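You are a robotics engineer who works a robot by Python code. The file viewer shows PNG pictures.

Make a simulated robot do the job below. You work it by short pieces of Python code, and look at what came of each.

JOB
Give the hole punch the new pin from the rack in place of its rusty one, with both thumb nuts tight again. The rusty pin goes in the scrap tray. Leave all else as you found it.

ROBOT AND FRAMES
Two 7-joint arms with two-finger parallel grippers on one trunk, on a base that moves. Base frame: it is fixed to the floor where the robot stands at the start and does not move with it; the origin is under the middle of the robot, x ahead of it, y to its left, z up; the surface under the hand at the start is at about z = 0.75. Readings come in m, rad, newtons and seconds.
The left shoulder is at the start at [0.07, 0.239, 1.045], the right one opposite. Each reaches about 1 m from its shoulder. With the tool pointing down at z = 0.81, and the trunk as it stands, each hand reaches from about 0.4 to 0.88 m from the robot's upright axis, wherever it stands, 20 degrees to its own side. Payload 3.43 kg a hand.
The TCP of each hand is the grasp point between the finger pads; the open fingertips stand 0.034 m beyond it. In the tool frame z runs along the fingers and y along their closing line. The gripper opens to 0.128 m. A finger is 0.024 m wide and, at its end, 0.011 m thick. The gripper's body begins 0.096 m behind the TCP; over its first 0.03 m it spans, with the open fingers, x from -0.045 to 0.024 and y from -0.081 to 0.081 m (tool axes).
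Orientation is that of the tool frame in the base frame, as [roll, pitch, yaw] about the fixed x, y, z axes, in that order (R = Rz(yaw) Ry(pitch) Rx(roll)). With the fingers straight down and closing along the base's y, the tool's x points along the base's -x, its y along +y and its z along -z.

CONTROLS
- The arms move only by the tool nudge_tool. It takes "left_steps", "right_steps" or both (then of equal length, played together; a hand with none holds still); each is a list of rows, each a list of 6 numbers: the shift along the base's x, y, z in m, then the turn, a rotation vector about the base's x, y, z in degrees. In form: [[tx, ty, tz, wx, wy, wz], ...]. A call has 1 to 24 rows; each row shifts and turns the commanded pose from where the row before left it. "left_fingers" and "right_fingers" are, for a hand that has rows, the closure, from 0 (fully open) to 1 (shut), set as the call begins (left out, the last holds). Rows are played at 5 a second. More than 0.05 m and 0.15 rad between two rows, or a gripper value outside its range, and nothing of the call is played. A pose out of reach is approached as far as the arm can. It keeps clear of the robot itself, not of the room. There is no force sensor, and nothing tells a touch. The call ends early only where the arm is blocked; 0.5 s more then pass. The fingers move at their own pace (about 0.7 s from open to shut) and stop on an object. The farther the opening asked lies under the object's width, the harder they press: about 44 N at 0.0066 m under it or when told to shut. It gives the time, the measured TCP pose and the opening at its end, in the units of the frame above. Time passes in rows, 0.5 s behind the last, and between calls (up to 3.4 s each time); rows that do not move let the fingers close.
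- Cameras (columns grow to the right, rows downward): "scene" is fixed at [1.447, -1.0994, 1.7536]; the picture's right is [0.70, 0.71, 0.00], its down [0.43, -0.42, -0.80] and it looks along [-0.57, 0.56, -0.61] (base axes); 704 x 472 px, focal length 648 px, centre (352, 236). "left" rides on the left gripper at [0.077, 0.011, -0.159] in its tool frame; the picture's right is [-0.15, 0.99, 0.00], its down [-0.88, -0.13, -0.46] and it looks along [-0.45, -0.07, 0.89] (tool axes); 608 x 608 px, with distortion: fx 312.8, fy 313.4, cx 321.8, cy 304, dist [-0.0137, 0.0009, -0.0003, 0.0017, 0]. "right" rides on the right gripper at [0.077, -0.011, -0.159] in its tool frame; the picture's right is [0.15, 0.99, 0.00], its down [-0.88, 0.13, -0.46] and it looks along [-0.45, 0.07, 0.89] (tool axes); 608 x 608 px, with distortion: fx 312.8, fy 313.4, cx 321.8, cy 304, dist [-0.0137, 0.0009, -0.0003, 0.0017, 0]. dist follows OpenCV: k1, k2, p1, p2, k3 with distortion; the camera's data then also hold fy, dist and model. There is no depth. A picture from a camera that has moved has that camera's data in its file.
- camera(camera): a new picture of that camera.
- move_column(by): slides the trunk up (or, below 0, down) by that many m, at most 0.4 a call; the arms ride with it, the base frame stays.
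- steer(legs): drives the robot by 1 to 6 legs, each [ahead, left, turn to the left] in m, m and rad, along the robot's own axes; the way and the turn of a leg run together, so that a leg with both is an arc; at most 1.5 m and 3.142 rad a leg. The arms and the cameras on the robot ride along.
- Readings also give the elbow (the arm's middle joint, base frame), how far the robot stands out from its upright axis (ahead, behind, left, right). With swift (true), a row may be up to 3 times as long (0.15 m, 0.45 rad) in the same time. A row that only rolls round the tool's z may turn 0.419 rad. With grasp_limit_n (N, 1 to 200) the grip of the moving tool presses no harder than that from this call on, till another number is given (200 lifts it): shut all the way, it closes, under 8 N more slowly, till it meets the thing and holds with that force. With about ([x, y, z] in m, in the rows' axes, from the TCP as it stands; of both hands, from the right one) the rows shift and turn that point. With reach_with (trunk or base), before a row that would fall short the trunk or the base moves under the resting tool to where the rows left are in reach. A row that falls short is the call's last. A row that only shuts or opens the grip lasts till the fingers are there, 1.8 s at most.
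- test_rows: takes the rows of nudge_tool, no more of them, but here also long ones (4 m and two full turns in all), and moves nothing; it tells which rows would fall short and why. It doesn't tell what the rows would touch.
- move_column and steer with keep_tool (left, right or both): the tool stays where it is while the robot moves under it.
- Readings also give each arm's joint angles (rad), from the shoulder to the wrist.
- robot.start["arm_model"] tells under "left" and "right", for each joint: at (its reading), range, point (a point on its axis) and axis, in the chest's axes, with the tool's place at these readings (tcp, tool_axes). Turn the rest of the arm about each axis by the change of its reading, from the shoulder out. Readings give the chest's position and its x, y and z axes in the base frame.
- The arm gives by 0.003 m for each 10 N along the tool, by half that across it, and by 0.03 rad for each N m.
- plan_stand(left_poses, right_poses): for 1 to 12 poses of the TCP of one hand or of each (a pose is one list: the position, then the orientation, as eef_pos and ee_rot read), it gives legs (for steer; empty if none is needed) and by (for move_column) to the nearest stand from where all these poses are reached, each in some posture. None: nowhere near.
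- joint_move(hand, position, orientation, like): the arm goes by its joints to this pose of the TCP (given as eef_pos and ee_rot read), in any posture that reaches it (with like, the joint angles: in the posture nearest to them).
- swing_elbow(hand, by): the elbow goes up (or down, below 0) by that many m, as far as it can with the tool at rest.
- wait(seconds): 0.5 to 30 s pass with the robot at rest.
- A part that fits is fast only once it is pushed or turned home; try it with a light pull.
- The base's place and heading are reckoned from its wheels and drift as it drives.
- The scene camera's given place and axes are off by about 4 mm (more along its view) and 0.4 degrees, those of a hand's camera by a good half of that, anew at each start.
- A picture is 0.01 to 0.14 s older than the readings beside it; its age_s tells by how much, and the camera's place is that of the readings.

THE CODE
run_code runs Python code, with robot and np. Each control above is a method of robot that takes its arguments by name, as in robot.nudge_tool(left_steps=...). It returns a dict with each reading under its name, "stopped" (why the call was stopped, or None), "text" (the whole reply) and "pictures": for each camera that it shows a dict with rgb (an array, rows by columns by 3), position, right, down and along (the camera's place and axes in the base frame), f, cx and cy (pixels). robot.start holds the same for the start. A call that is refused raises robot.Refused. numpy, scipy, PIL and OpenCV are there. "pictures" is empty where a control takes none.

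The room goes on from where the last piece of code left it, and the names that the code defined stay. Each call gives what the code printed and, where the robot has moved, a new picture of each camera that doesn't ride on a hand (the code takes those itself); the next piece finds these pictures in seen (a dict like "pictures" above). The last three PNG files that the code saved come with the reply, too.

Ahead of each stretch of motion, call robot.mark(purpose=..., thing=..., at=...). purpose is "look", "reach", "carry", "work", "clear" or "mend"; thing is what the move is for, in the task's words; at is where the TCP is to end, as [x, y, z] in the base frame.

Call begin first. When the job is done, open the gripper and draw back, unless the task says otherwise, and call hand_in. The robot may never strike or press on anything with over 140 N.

Request:
begin()

```text
The code runs in /workdir/runs/start0.
time: 0.0
left_eef_pos: [0.6134, 0.0093, 0.9947]
left_ee_rot: [3.139, -0.002, -3.14]
left_opening: 0.1279
left_joint angles: [1.642, 0.197, -1.147, 1.47, 1.599, -2.012, 1.295]
left_elbow: [0.493, 0.2948, 1.0898]
right_eef_pos: [0.3928, -0.3456, 0.9217]
right_ee_rot: [3.141, -0.001, -3.141]
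right_opening: 0.1278
right_joint angles: [1.271, 1.143, -0.782, 2.384, -1.271, 2.009, -1.883]
right_elbow: [0.2643, -0.6219, 1.0071]
trunk travel left (down, up): [-0.525, 0.415]
robot x, y, heading: [-0.0001, -0.0013, -0.001]
stands out: [0.662, 0.299, 0.372, 0.702]
chest position: [0.0037, -0.002, 1.0441]
chest axes: [[1.0, 0.0, -0.0039], [0.0, 1.0, 0.0015], [0.0039, -0.0015, 1.0]]
at 0 s; pictures: scene
```

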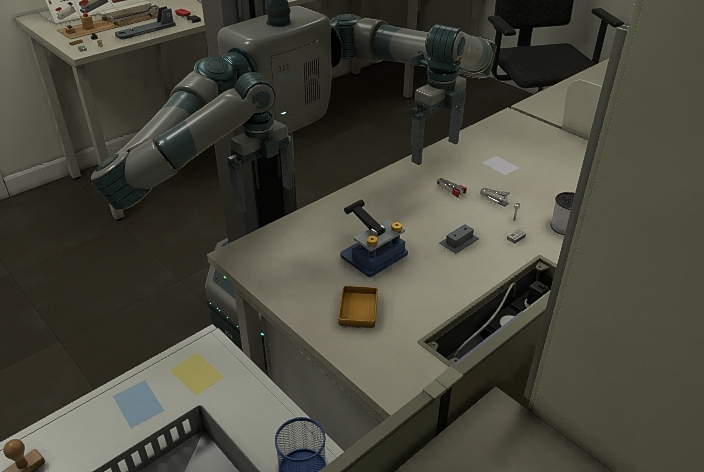

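```python
from PIL import Image
import cv2, json
print(robot.start.keys())
print(robot.start['arm_model'])
P={}
for c in ['scene','left','right']:
    r=robot.camera(camera=c)
    P[c]=r['pictures'][c]
    print(c,{k:v for k,v in P[c].items() if k!='rgb'})
im=Image.fromarray(P['scene']['rgb']).crop((320,140,600,340)).resize((1400,1000),Image.LANCZOS); im.save('s.png')
Image.fromarray(P['left']['rgb']).resize((1216,1216),Image.LANCZOS).save('l.png')
Image.fromarray(P['right']['rgb']).resize((1216,1216),Image.LANCZOS).save('r.png')
```

```text
dict_keys(['stopped', 'text', 'time', 'left_eef_pos', 'left_ee_rot', 'left_opening', 'left_joint angles', 'left_elbow', 'right_eef_pos', 'right_ee_rot', 'right_opening', 'right_joint angles', 'right_elbow', 'trunk travel left (down, up)', 'robot x, y, heading', 'stands out', 'chest position', 'chest axes', 'pictures', 'arm_model'])
{'left': {'at': [1.64235, 0.19687, -1.1472, 1.47009, 1.59785, -2.01184, 1.29521], 'range': [[-1.15192, 2.96706], [-0.40143, 2.56563], [-2.56563, 2.56563], [0.03491, 2.51327], [-2.86234, 2.86234], [-2.00713, 2.00713], [-3.00197, 3.00197]], 'point': [[0.0659, 0.1649, 0.0004], [0.0659, 0.241, 0.0003], [0.1916, 0.2662, 0.0097], [0.4896, 0.2957, 0.0457], [0.5472, 0.2113, 0.093], [0.6031, 0.0124, 0.1914], [0.6035, 0.0123, 0.1364]], 'axis': [[0.0, -1.0, 0.0015], [-0.0754, 0.0015, 0.9972], [-0.9779, -0.1957, -0.0736], [0.1489, -0.4045, -0.9024], [-0.2443, 0.8692, -0.4299], [-0.9619, -0.2734, -0.0061], [-0.0068, 0.0015, 1.0]], 'slides': [False, False, False, False, False, False, False], 'tcp': [0.6047, 0.012, -0.0446], 'tool_axes': [[-1.0, -0.0012, -0.0068], [-0.0012, 1.0, -0.0016], [0.0068, -0.0015, -1.0]]}, 'right': {'at': [1.2706, 1.14389, -0.78121, 2.38395, -1.27008, 2.0094, -1.88391], 'range': [[-1.15192, 2.96706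], [-0.40143, 2.56563], [-2.56563, 2.56563], [0.03491, 2.51327], [-2.86234, 2.86234], [-2.00713, 2.00713], [-3.00197, 3.00197]], 'point': [[0.0659, -0.1617, 0.0009], [0.0659, -0.2379, 0.001], [0.1168, -0.3549, -0.0144], [0.2624, -0.6183, -0.0342], [0.3204, -0.5389, 0.0205], [0.3836, -0.3416, 0.1177], [0.384, -0.3417, 0.0627]], 'axis': [[0.0, -1.0, 0.0015], [-0.2919, -0.0014, -0.9565], [0.3961, -0.9104, -0.1195], [-0.4126, -0.2928, 0.8626], [0.276, 0.8623, 0.4247], [-0.9514, 0.308, -0.0072], [0.0069, -0.0022, -1.0]], 'slides': [False, False, False, False, False, False, False], 'tcp': [0.3852, -0.3421, -0.1182], 'tool_axes': [[-1.0, -0.0001, -0.0069], [-0.0001, 1.0, -0.0022], [0.0069, -0.0022, -1.0]]}}
scene {'position': array([ 1.447 , -1.0994,  1.7536]), 'right': array([0.7011, 0.713 , 0.    ]), 'down': array([ 0.4316, -0.4244, -0.796 ]), 'along': array([-0.5676,  0.5581, -0.6053]), 'f': 648.4, 'cx': 352.0, 'cy': 236.0, 'age_s': 0.132}
left {'position': array([0.5348, 0.0196, 1.1557]), 'right': array([1.458e-01, 9.893e-01, 4.000e-04]), 'down': array([ 0.8807, -0.13  ,  0.4555]), 'along': array([ 0.4507, -0.066 , -0.8903]), 'f': 312.8, 'cx': 321.8, 'cy': 304.0, 'fy': 313.4, 'dist': array([-0.0137,  0.0009, -0.0003,  0.0017,  0.    ]), 'model': 'radial', 'age_s': 0.116}
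right {'position': array([ 0.3158, -0.3559,  1.0805]), 'right': array([-0.1468,  0.9892,  0.0016]), 'down': array([0.8813, 0.1301, 0.4544]), 'along': array([ 0.4492,  0.068 , -0.8908]), 'f': 312.8, 'cx': 321.8, 'cy': 304.0, 'fy': 313.4, 'dist': array([-0.0137,  0.0009, -0.0003,  0.0017,  0.    ]), 'model': 'radial', 'age_s': 0.119}
at 0 s; pictures: s.png, l.png, r.png
```

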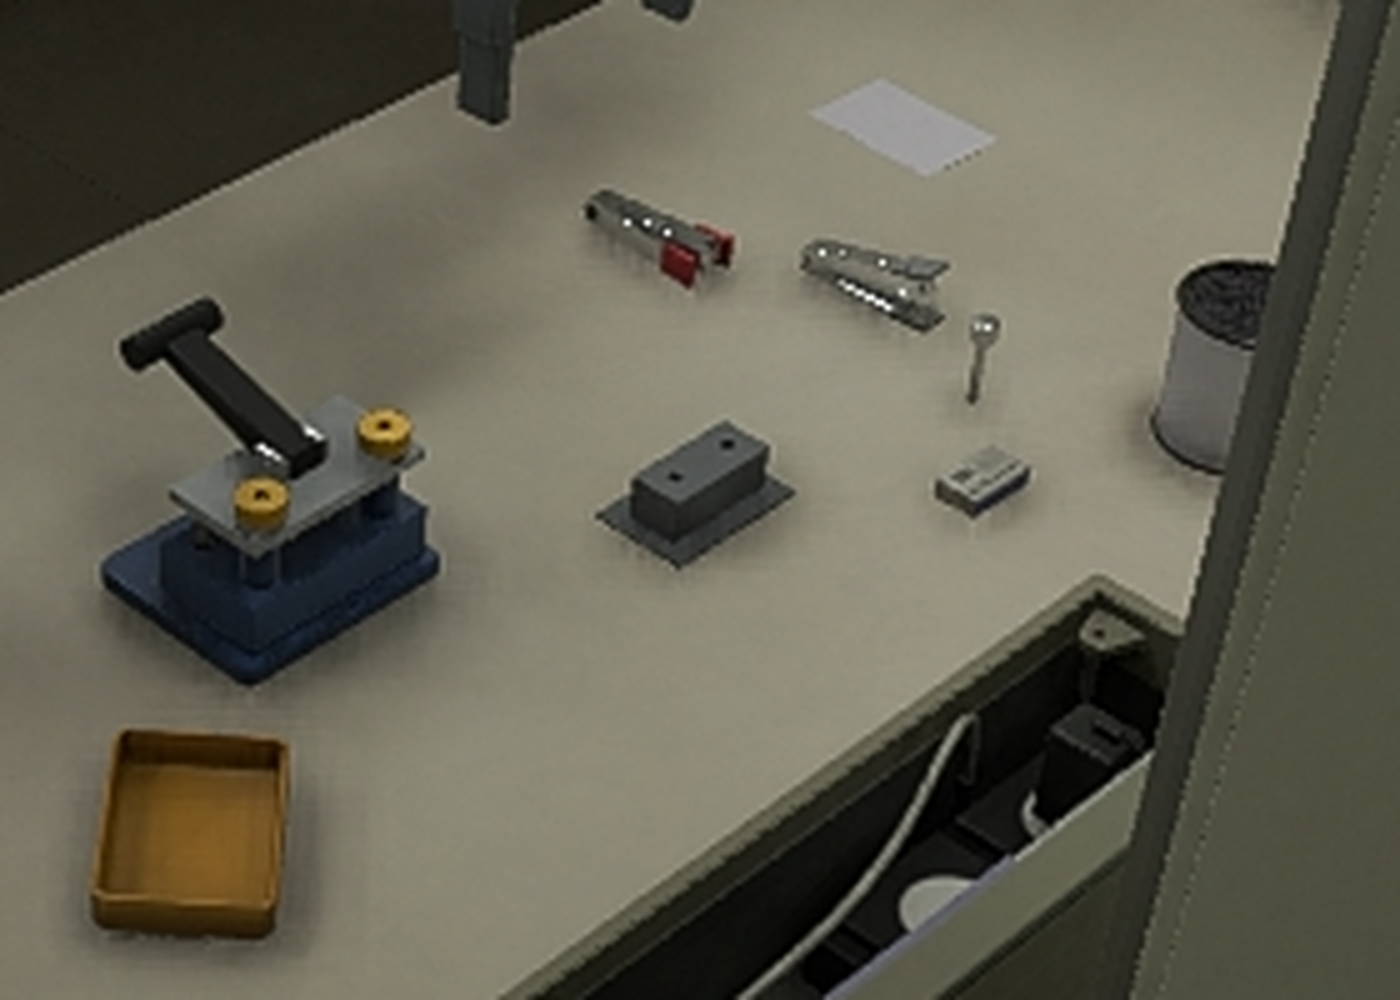

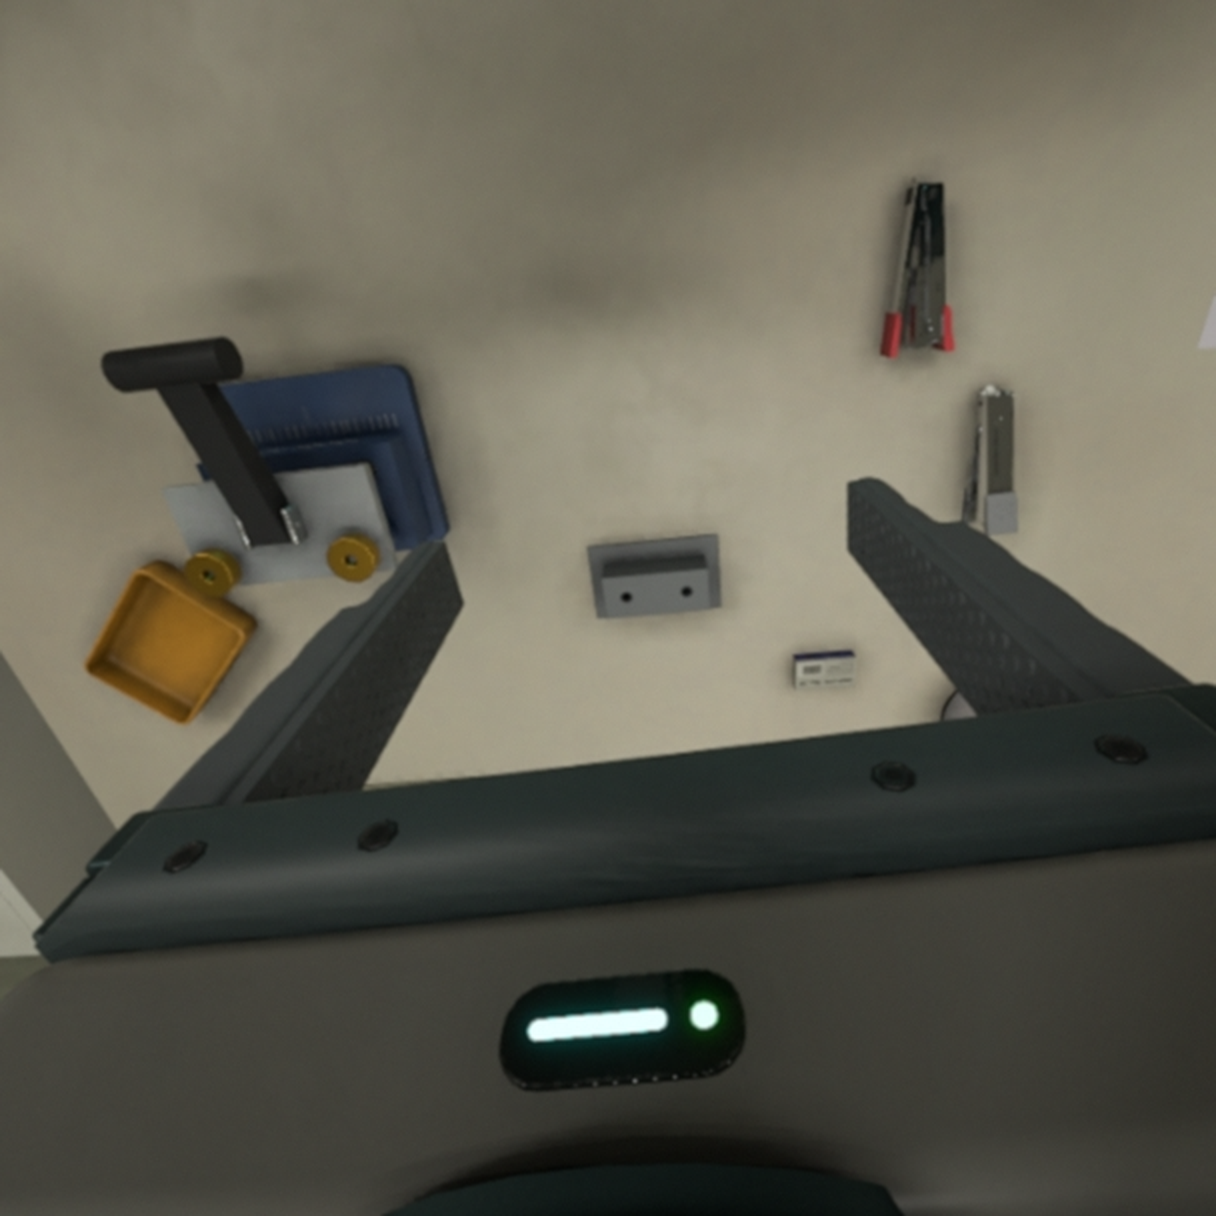

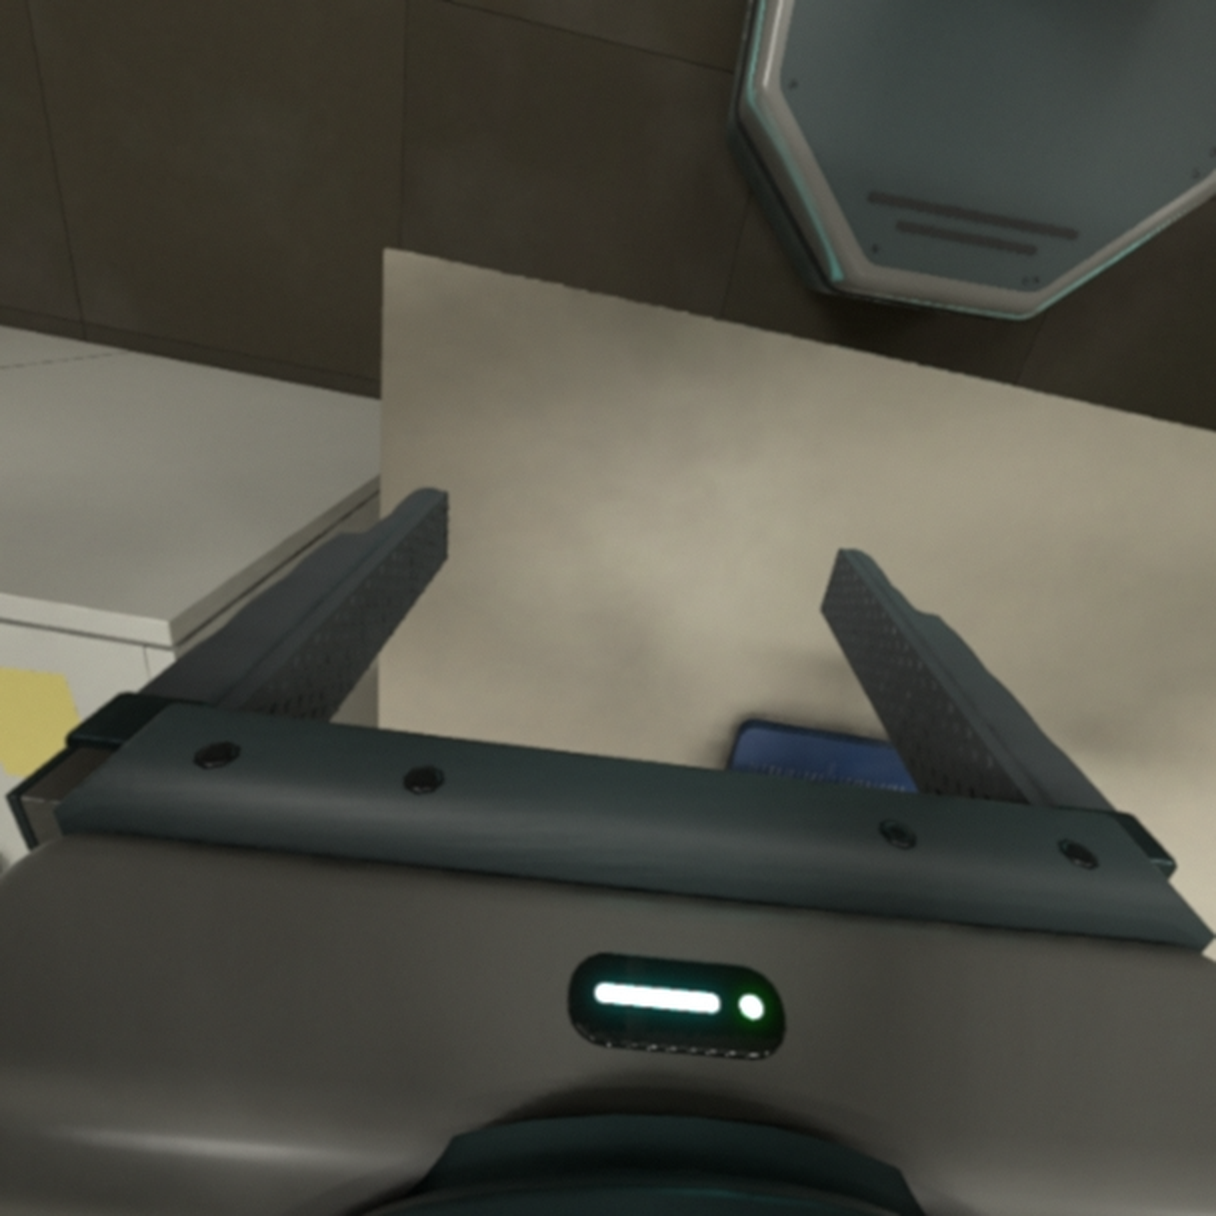

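```python
def crop(p,box,s,name,g=1.0):
    im=Image.fromarray(p['rgb']).crop(box)
    im=im.resize((int(im.width*s),int(im.height*s)),Image.BICUBIC)
    a=np.asarray(im).astype(float)/255
    a=a**g
    Image.fromarray((a*255).astype(np.uint8)).save(name)
crop(P['scene'],(330,190,420,285),12,'a.png',0.7)
crop(P['scene'],(430,170,540,260),12,'b.png',0.8)
crop(P['left'],(40,160,240,370),6,'c.png',0.7)
```

```text
at 0 s; pictures: a.png, b.png, c.png
```

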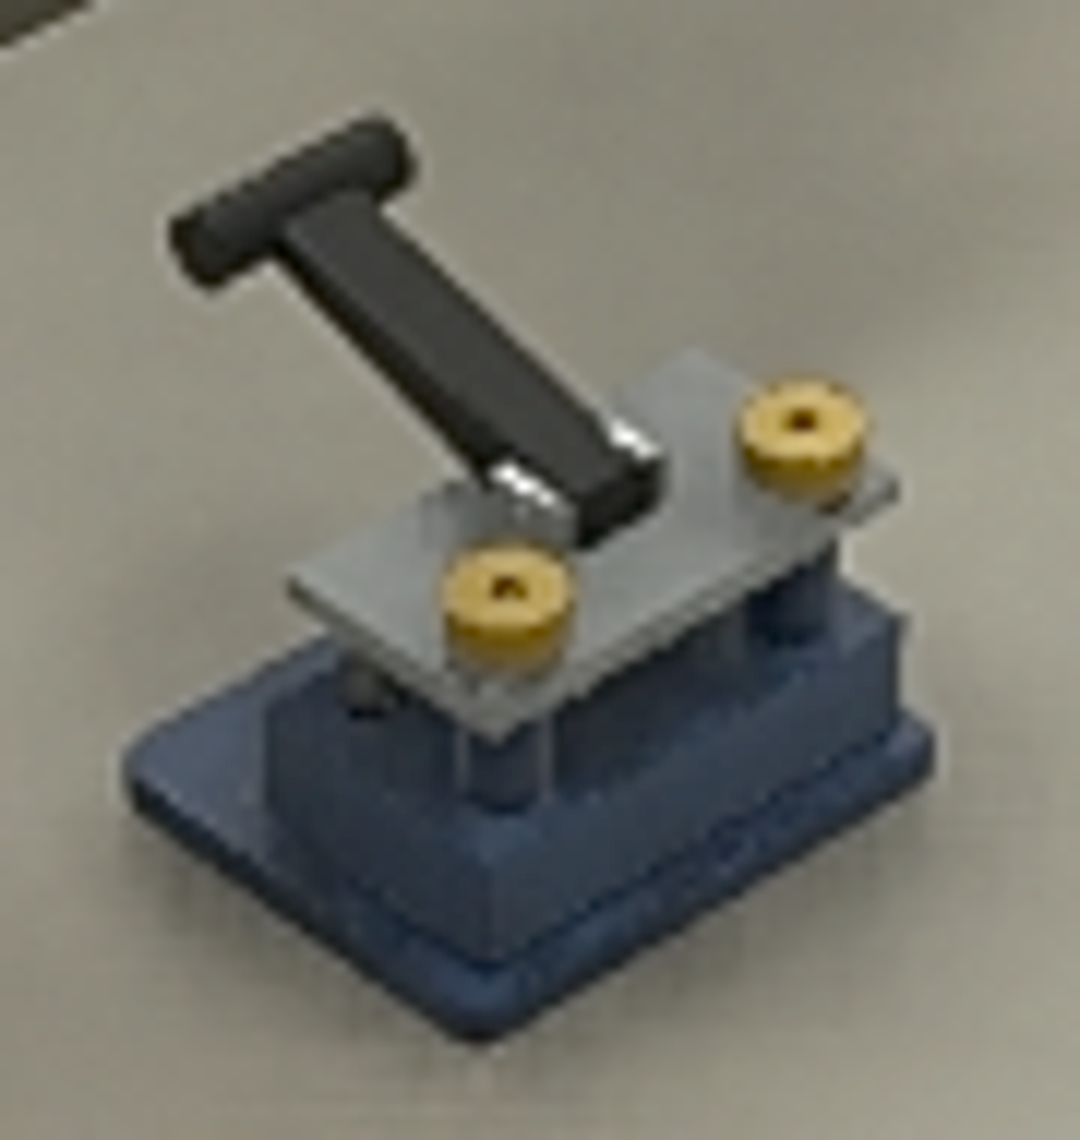

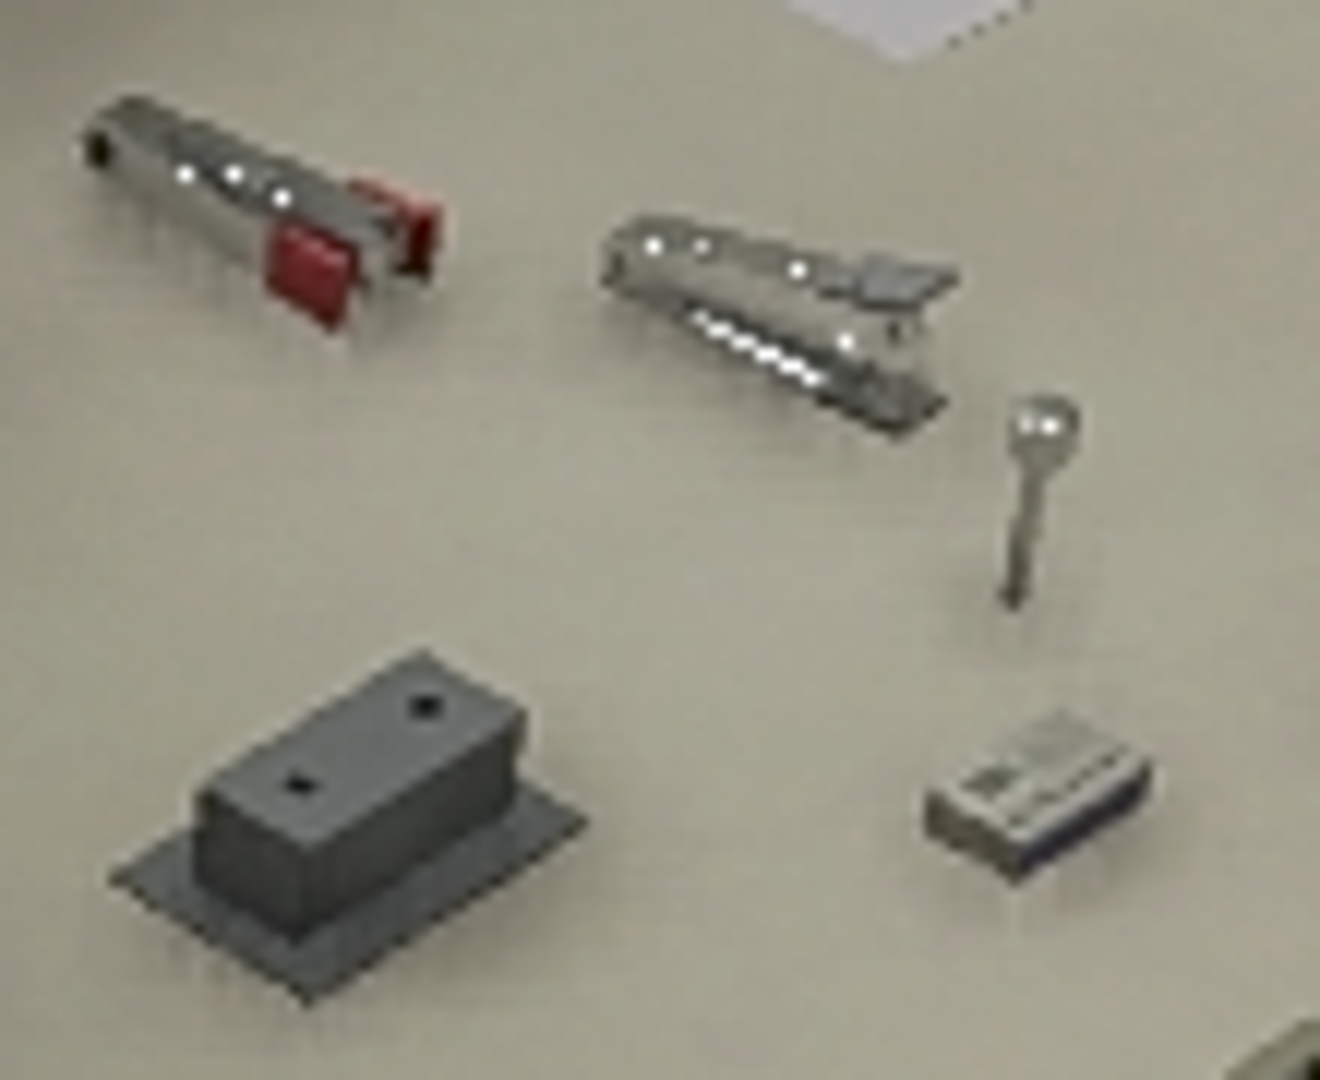

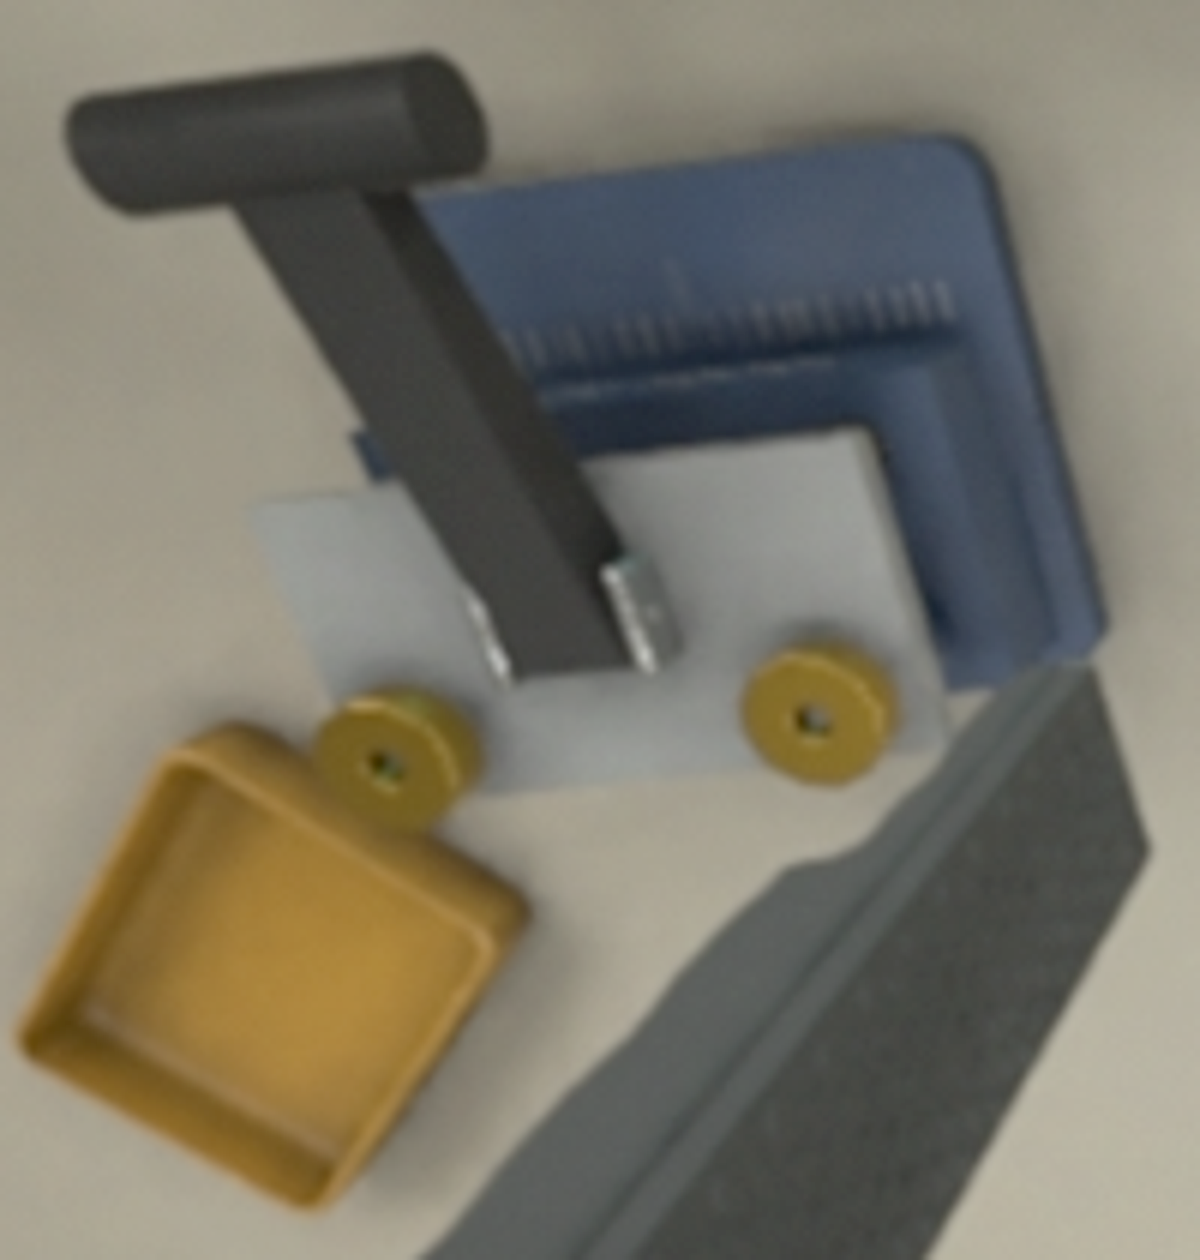

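```python
from scipy.spatial.transform import Rotation as Rot
def ray(p,u,v):
    if 'dist' in p:
        K=np.array([[p['f'],0,p['cx']],[0,p['fy'],p['cy']],[0,0,1]])
        x,y=cv2.undistortPoints(np.array([[[u,v]]],float),K,np.array(p['dist']))[0,0]
    else:
        x,y=(u-p['cx'])/p['f'],(v-p['cy'])/p['f']
    d=np.array(p['along'])+x*np.array(p['right'])+y*np.array(p['down'])
    return np.array(p['position']),d/np.linalg.norm(d)
def onz(p,u,v,z):
    o,d=ray(p,u,v); return o+d*(z-o[2])/d[2]
def tri(obs):
    A=np.zeros((3,3));b=np.zeros(3);R=[]
    for p,u,v in obs:
        o,d=ray(p,u,v);M=np.eye(3)-np.outer(d,d);A+=M;b+=M@o;R.append((o,M))
    X=np.linalg.solve(A,b)
    return X,[round(float(np.linalg.norm(M@(X-o))),4) for o,M in R]
def proj(p,X):
    X=np.atleast_2d(X)-np.array(p['position'])
    c=np.stack([X@np.array(p['right']),X@np.array(p['down']),X@np.array(p['along'])],1)
    if 'dist' in p:
        K=np.array([[p['f'],0,p['cx']],[0,p['fy'],p['cy']],[0,0,1]])
        return cv2.projectPoints(c,np.zeros(3),np.zeros(3),K,np.array(p['dist']))[0][:,0]
    return np.stack([p['cx']+p['f']*c[:,0]/c[:,2],p['cy']+p['f']*c[:,1]/c[:,2]],1)
np.set_printoptions(precision=4,suppress=True)
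S,L=P['scene'],P['left']
sa=lambda x,y:(S,330+x/12,190+y/12)
sb=lambda x,y:(S,430+x/12,170+y/12)
lc=lambda x,y:(L,40+x/6,160+y/6)
l2=lambda x,y:(L,x/2,y/2)
print('nutR',tri([sa(508,588),lc(385,765)]))
print('nutL',tri([sa(802,420),lc(812,720)]))
print('plate near R',tri([sa(290,578),lc(250,508)]))
print('plate near L',tri([sa(695,348),lc(860,430)]))
print('plate far L',tri([sa(898,480),lc(940,745)]))
print('handle R',tri([sa(195,250),lc(100,155)]))
print('handle L',tri([sa(385,150),lc(445,115)]))
print('hole1',tri([sb(300,783),l2(626,597)]))
print('hole2',tri([sb(425,706),l2(686,591)]))
print('rack base',tri([sb(108,878),l2(587,547)]))
print('pin tip',onz(*sb(1012,603),0.75), proj(L,onz(*sb(1012,603),0.75))*2)
for z in [0.76,0.78,0.8,0.82,0.85]:
    X=onz(*sb(1045,425),z);print('pin head',X,proj(L,X)*2)
print('box',tri([sb(1040,780),l2(824,672)]))
for q in [(170,755),(20,1040),(315,1210),(505,930)]: print('tray',onz(*lc(*q),0.775))
```

```text
nutR (array([ 0.6368, -0.2366,  0.8455]), [0.0004, 0.0004])
nutL (array([ 0.6397, -0.1558,  0.8454]), [0.0007, 0.0007])
plate near R (array([ 0.5909, -0.2502,  0.8302]), [0.0002, 0.0002])
plate near L (array([ 0.5937, -0.1367,  0.8296]), [0.0006, 0.0006])
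plate far L (array([ 0.6533, -0.1418,  0.8306]), [0.0006, 0.0006])
handle R (array([ 0.5317, -0.2188,  0.8634]), [0.0001, 0.0001])
handle L (array([ 0.5337, -0.1659,  0.8628]), [0.0008, 0.0008])
hole1 (array([ 0.7134, -0.019 ,  0.7823]), [0.0008, 0.0008])
hole2 (array([0.7149, 0.021 , 0.7822]), [0.0007, 0.0007])
rack base (array([ 0.685 , -0.0424,  0.7545]), [0.0011, 0.0011])
pin tip [0.7575 0.1799 0.75  ] [[908.2835 594.8129]]
pin head [0.7304 0.23   0.76  ] [[990.0398 556.1825]]
pin head [0.7449 0.2033 0.78  ] [[961.6047 592.9274]]
pin head [0.7593 0.1765 0.8   ] [[931.7744 631.4288]]
pin head [0.7737 0.1497 0.82  ] [[900.458  671.7963]]
pin head [0.7953 0.1096 0.85  ] [[850.4839 736.1016]]
box (array([0.8065, 0.1155, 0.762 ]), [0.0003, 0.0003])
tray [ 0.6508 -0.3418  0.775 ]
tray [ 0.7157 -0.4175  0.775 ]
tray [ 0.7741 -0.3697  0.775 ]
tray [ 0.7042 -0.2857  0.775 ]
at 0 s; pictures: none, as the robot has not moved
```

```python
crop(S,(10,0,220,80),7,'a.png',0.8)
crop(L,(270,240,390,330),10,'b.png',0.8)
# average several scene frames
ims=[robot.camera(camera='scene')['pictures']['scene']['rgb'].astype(float) for i in range(12)]
Sa=dict(S);Sa['rgb']=np.mean(ims,0).astype(np.uint8)
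crop(Sa,(490,185,540,250),18,'c.png',1.0)
```

```text
at 0 s; pictures: a.png, b.png, c.png
```

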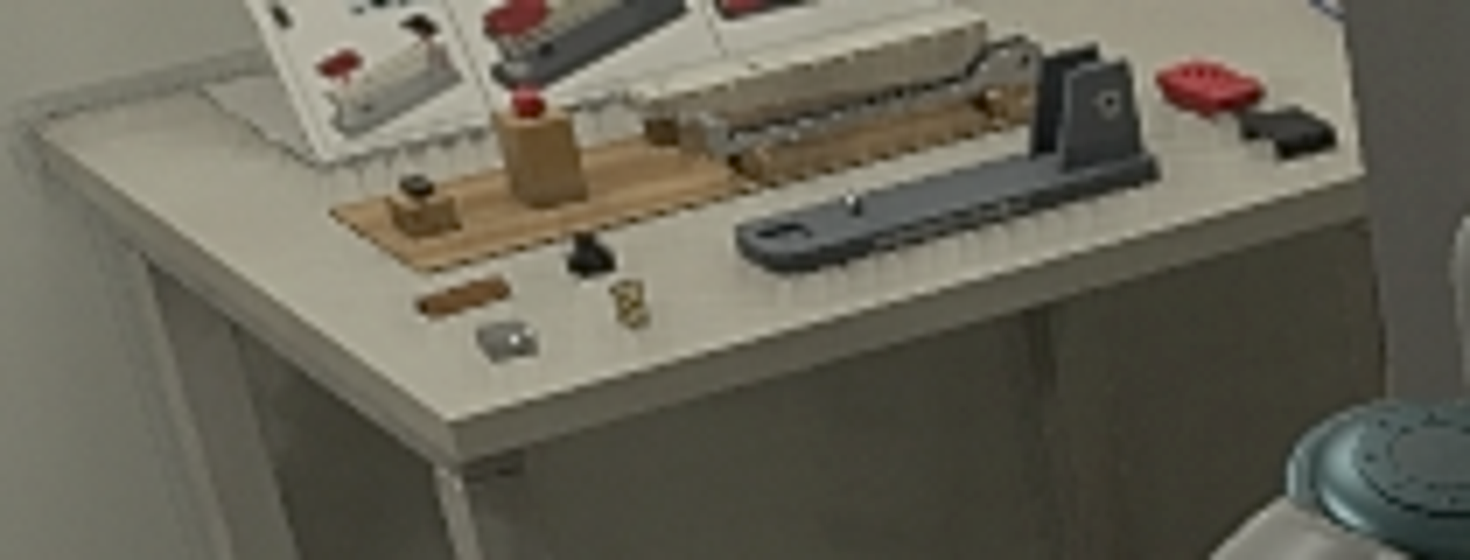

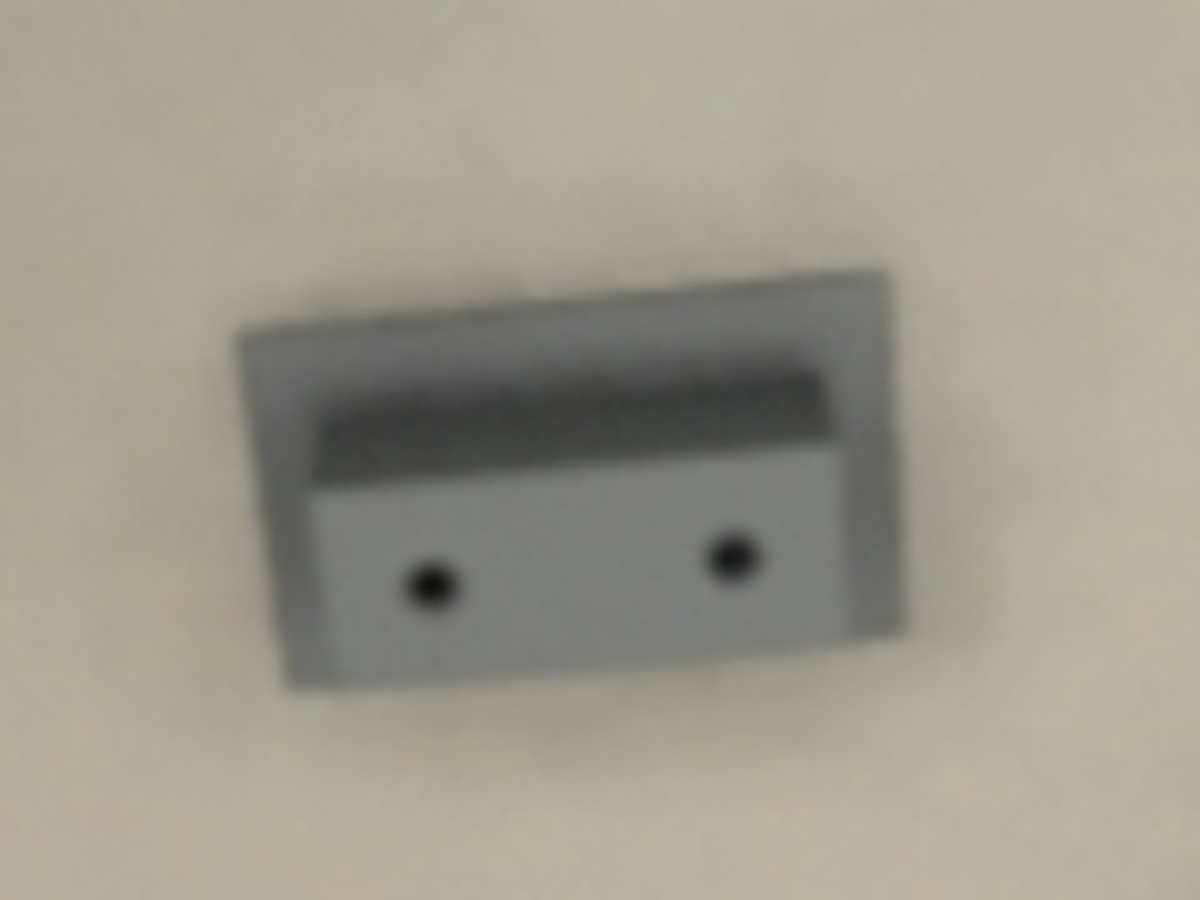

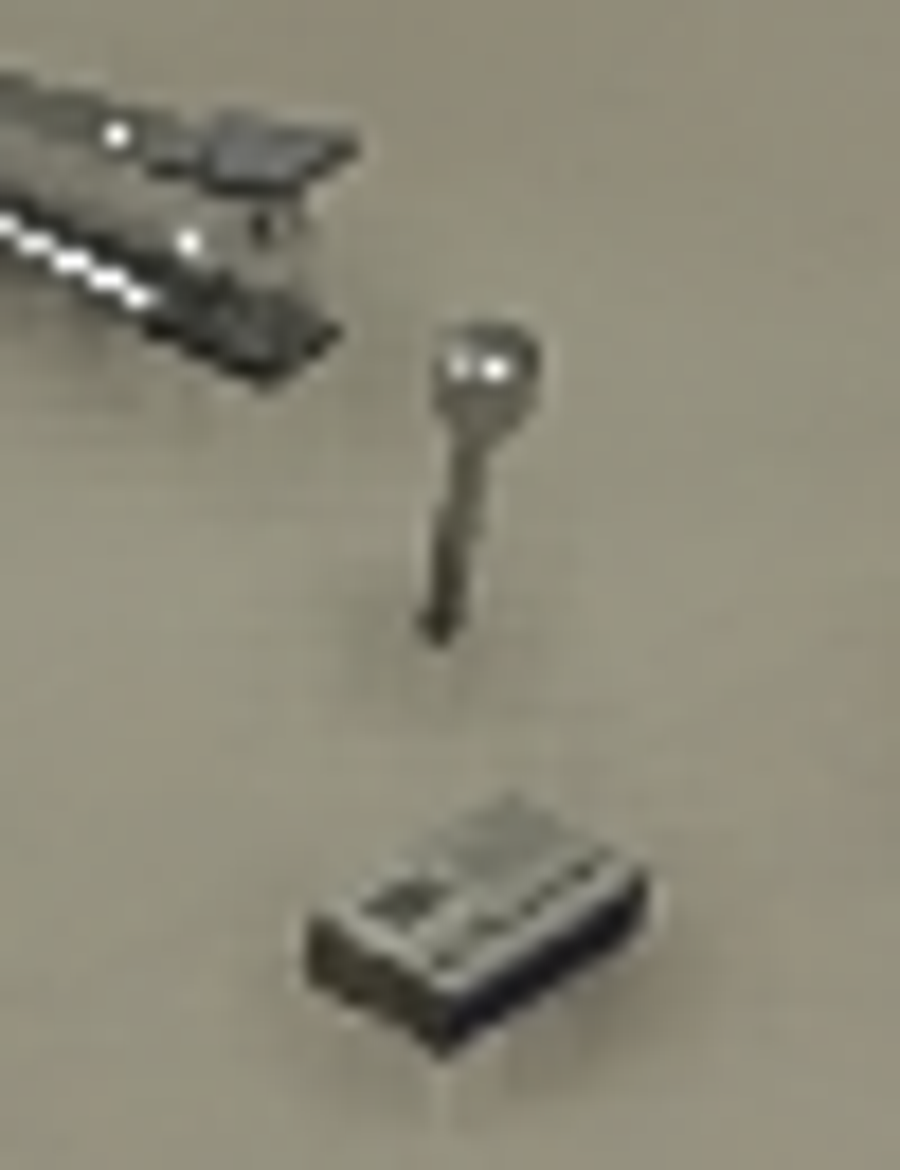

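```python
r=robot.camera(camera='left'); print(r['text'])
def st():
    return robot.camera(camera='scene')
def Rof(r,h): return Rot.from_euler('xyz',r[h+'_ee_rot'])
def down(yaw_deg): return Rot.from_euler('xyz',[np.pi,0,np.radians(yaw_deg)])
def ease(n):
    t=np.linspace(0,1,n+1); s=0.5*t+0.5*(3*t**2-2*t**3); return np.diff(s)
def seg(dp,dw,n=None,v=0.035,w=7.0,e=True):
    dp=np.array(dp,float);dw=np.array(dw,float)
    if n is None: n=int(max(1,np.ceil(np.linalg.norm(dp)/v),np.ceil(np.linalg.norm(dw)/w)))
    f=ease(n) if e else np.ones(n)/n
    return [list(map(float,np.r_[dp*k,dw*k])) for k in f]
print(robot.test_rows(right_steps=[[0.244,0.109,0.02,0,0,0]])['text'])
print(robot.test_rows(right_steps=[[0.244,0.109,0.02,0,0,-120],[0,0,0,0,0,-120],[0,0,-0.075,0,0,0]])['text'])
print(robot.test_rows(left_steps=[[0.1,0.17,-0.05,0,0,0],[0.045,0,-0.12,0,0,0]])['text'])
```

```text
taken
every row is in reach
every row is in reach
every row is in reach
at 0 s; pictures: scene
```

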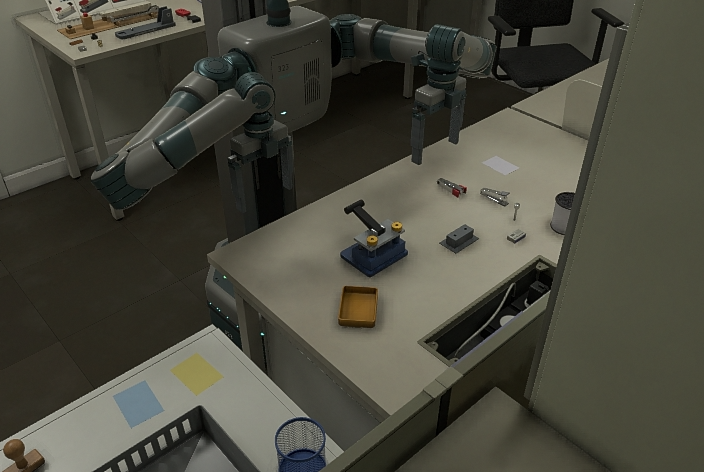

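```python
last=robot.start
def go(**k):
    global last
    last=robot.nudge_tool(**k)
    r=last
    print('t',r['time'],'stopped',r['stopped'])
    for h in ['left','right']:
        if h+'_steps' in k:
            print(h,np.array(r[h+'_eef_pos']),np.array(r[h+'_ee_rot']),r[h+'_opening'],np.array(r[h+'_joint angles']))
    return r
def cam(c,n=4):
    ps=[robot.camera(camera=c)['pictures'][c] for i in range(n)]
    p=dict(ps[-1]);p['rgb']=np.mean([q['rgb'].astype(float) for q in ps],0).round().astype(np.uint8)
    if c!='scene':
        p['tcp']=np.array(last[c+'_eef_pos']);p['R']=Rof(last,c);p['open']=last[c+'_opening']
    return p
def full(p,name,g=0.8): crop(p,(0,0,608,420),2.2,name,g)
robot.mark(purpose='reach',thing='right thumb nut',at=[0.62,-0.25,0.96])
n=20
rs=seg([0.227,0.096,0.0],[0,0,-120],n)
for i,k in enumerate(ease(10)): rs[i][2]=0.038*k
ls=seg([0.12,0.17,-0.035],[0,0,0],n)
go(left_steps=ls,right_steps=rs,left_fingers=0.6,right_fingers=0.5)
print(last['text'])
R1=cam('right');L1=cam('left')
full(R1,'a.png');full(L1,'b.png')
```

```text
t 5.2 stopped None
left [0.7319 0.1801 0.9609] [ 3.138 -0.002 -3.14 ] 0.0518 [ 1.77   0.417 -1.501  1.162  1.676 -1.78   0.763]
right [ 0.6196 -0.2483  0.9597] [-3.141 -0.003  1.047] 0.0634 [ 1.798  0.73  -1.496  1.674 -1.379  1.77  -0.075]
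time: 5.2
left_eef_pos: [0.7319, 0.1801, 0.9609]
left_ee_rot: [3.138, -0.002, -3.14]
left_opening: 0.0518
left_joint angles: [1.77, 0.417, -1.501, 1.162, 1.676, -1.78, 0.763]
left_elbow: [0.4643, 0.3828, 1.1293]
right_eef_pos: [0.6196, -0.2483, 0.9597]
right_ee_rot: [-3.141, -0.003, 1.047]
right_opening: 0.0634
right_joint angles: [1.798, 0.73, -1.496, 1.674, -1.379, 1.77, -0.075]
right_elbow: [0.4027, -0.5009, 1.1253]
left joints allow a turn about the tool's z of: [3.665, -2.269]
right joints allow a turn about the tool's z of: [3.142, -2.793]
trunk travel left (down, up): [-0.525, 0.415]
robot x, y, heading: [-0.0001, -0.0013, -0.001]
stands out: [0.787, 0.299, 0.46, 0.577]
chest position: [0.0061, -0.0006, 1.0455]
chest axes: [[1.0, 0.0, -0.0048], [0.0, 1.0, 0.0004], [0.0048, -0.0004, 1.0]]
at 5 s; pictures: scene, a.png, b.png
```

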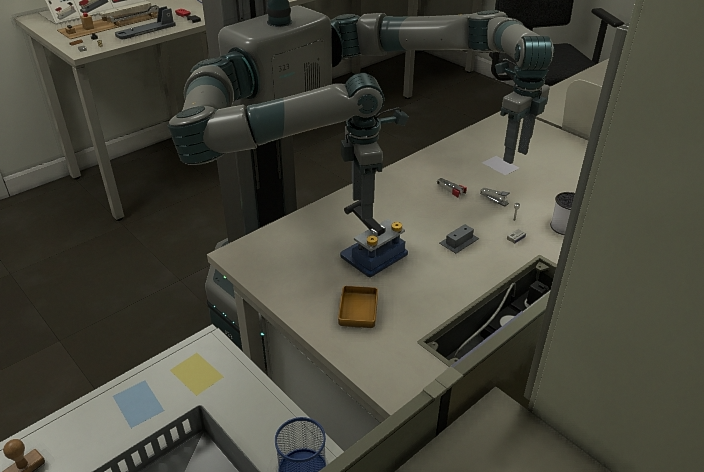

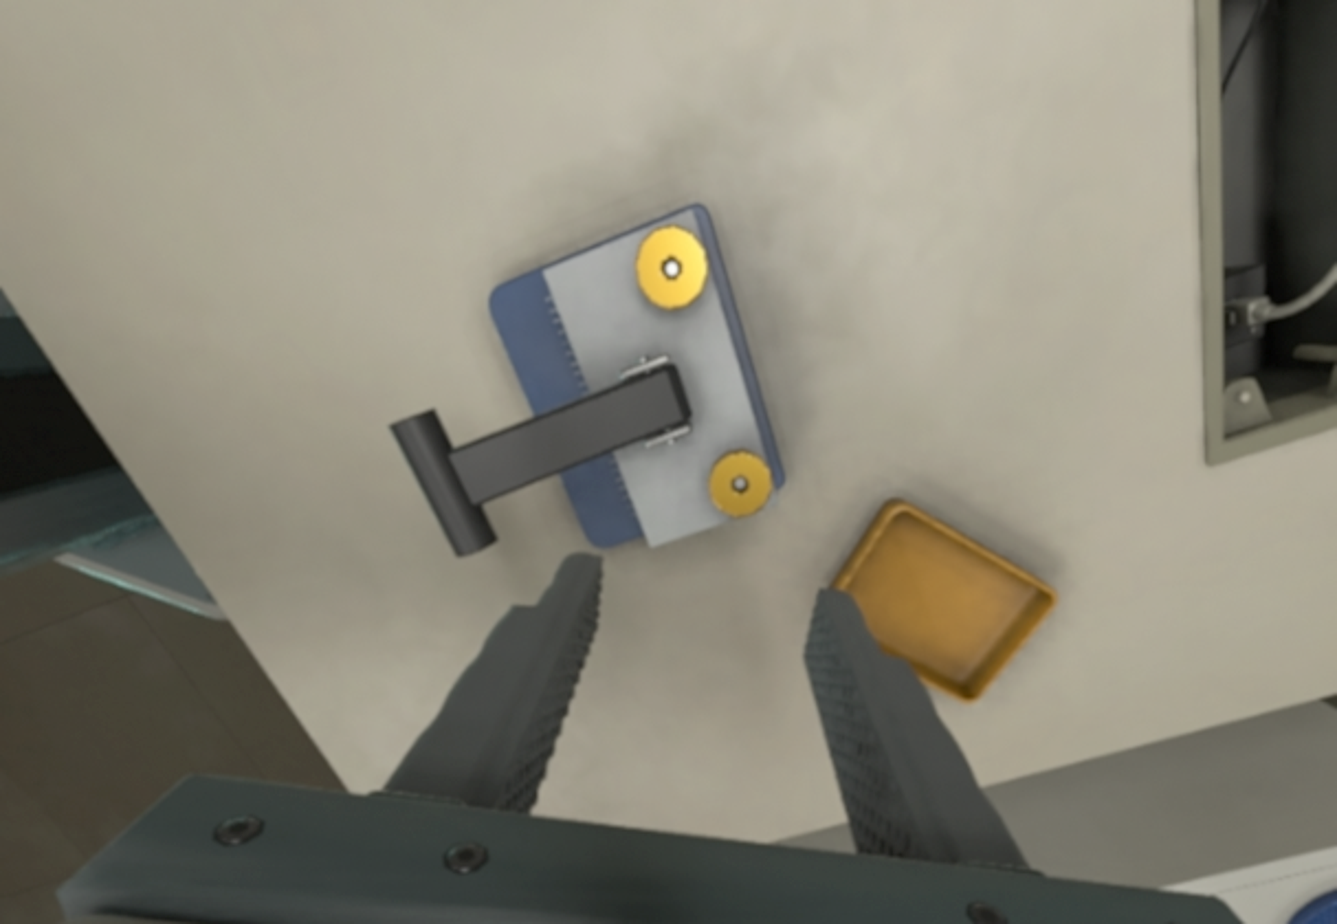

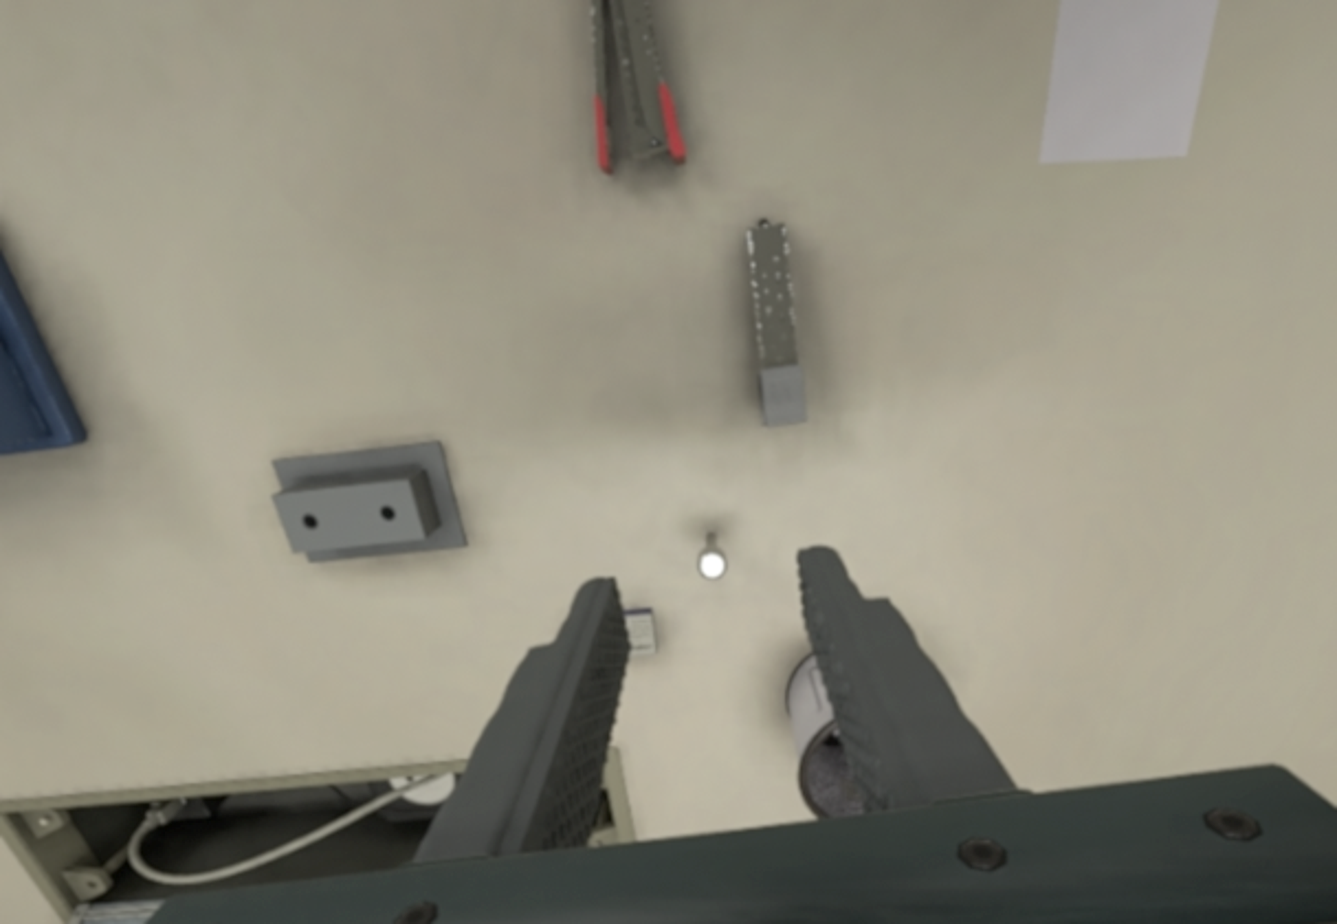

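```python
crop(L1,(300,225,350,275),18,'a.png',1.0)
crop(R1,(170,80,380,260),6,'b.png',0.9)
def circ(p,u,v,rad,z,chan=None,nang=72,sign=-1):
    # fit the circle edge round (u,v) on plane z; rad in m guess
    img=p['rgb'].astype(np.float32)
    g=chan(img) if chan else img.mean(2)
    c=onz(p,u,v,z)
    from scipy.ndimage import map_coordinates,gaussian_filter1d
    for it in range(3):
        pts=[]
        for a in np.linspace(0,2*np.pi,nang,endpoint=False):
            rr=np.linspace(rad*0.7,rad*1.3,61);d=np.array([np.cos(a),np.sin(a),0])
            uv=proj(p,c+rr[:,None]*d)
            pr=gaussian_filter1d(map_coordinates(g,[uv[:,1],uv[:,0]],order=1),2)
            gr=sign*np.gradient(pr);k=gr.argmax();pts.append(c+rr[k]*d)
        pts=np.array(pts);m=np.ones(len(pts),bool)
        for j in range(4):
            A=np.c_[2*pts[m,:2],np.ones(m.sum())];s=np.linalg.lstsq(A,(pts[m,:2]**2).sum(1),rcond=None)[0]
            rr=np.sqrt(s[2]+s[0]**2+s[1]**2);e=np.abs(np.linalg.norm(pts[:,:2]-s[:2],axis=1)-rr);m=e<max(np.percentile(e,75),1e-4)
        c=np.array([s[0],s[1],z]);rad=rr
    return c,rad,proj(p,c)[0]
yel=lambda im:(im[...,0]+im[...,1])/2-im[...,2]
a1=circ(R1,740/2.2,484/2.2,0.012,0.8455,yel);a2=circ(R1,672/2.2,268/2.2,0.012,0.8455,yel)
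print(a1,a2)
print(tri([sa(508,588),lc(385,765),(R1,*a1[2])]))
print(tri([sa(802,420),lc(812,720),(R1,*a2[2])]))
print('pin head',tri([sb(1045,418),(L1,712/2.2,565/2.2)]),'tip',tri([sb(1012,603),(L1,711/2.2,537/2.2)]))
print('holes',tri([l2(626,597),(L1,310/2.2,521/2.2),sb(300,783)]),tri([l2(686,591),(L1,388/2.2,513/2.2),sb(425,706)]))
```

```text
(array([ 0.6379, -0.2346,  0.8455]), np.float64(0.012253136015194947), array([336.1459, 219.8238])) (array([ 0.6417, -0.1562,  0.8455]), np.float64(0.012182822199489622), array([304.9223, 121.4328]))
(array([ 0.637 , -0.2358,  0.8453]), [0.0011, 0.0005, 0.0015])
(array([ 0.6405, -0.1561,  0.8454]), [0.0012, 0.0007, 0.0012])
pin head (array([0.759 , 0.1765, 0.8017]), [0.0, 0.0]) tip (array([0.7594, 0.1763, 0.7527]), [0.0001, 0.0001])
holes (array([ 0.713 , -0.0195,  0.783 ]), [0.0013, 0.0011, 0.0006]) (array([0.7148, 0.0205, 0.7828]), [0.0011, 0.0007, 0.0006])
at 5 s; pictures: a.png, b.png
```

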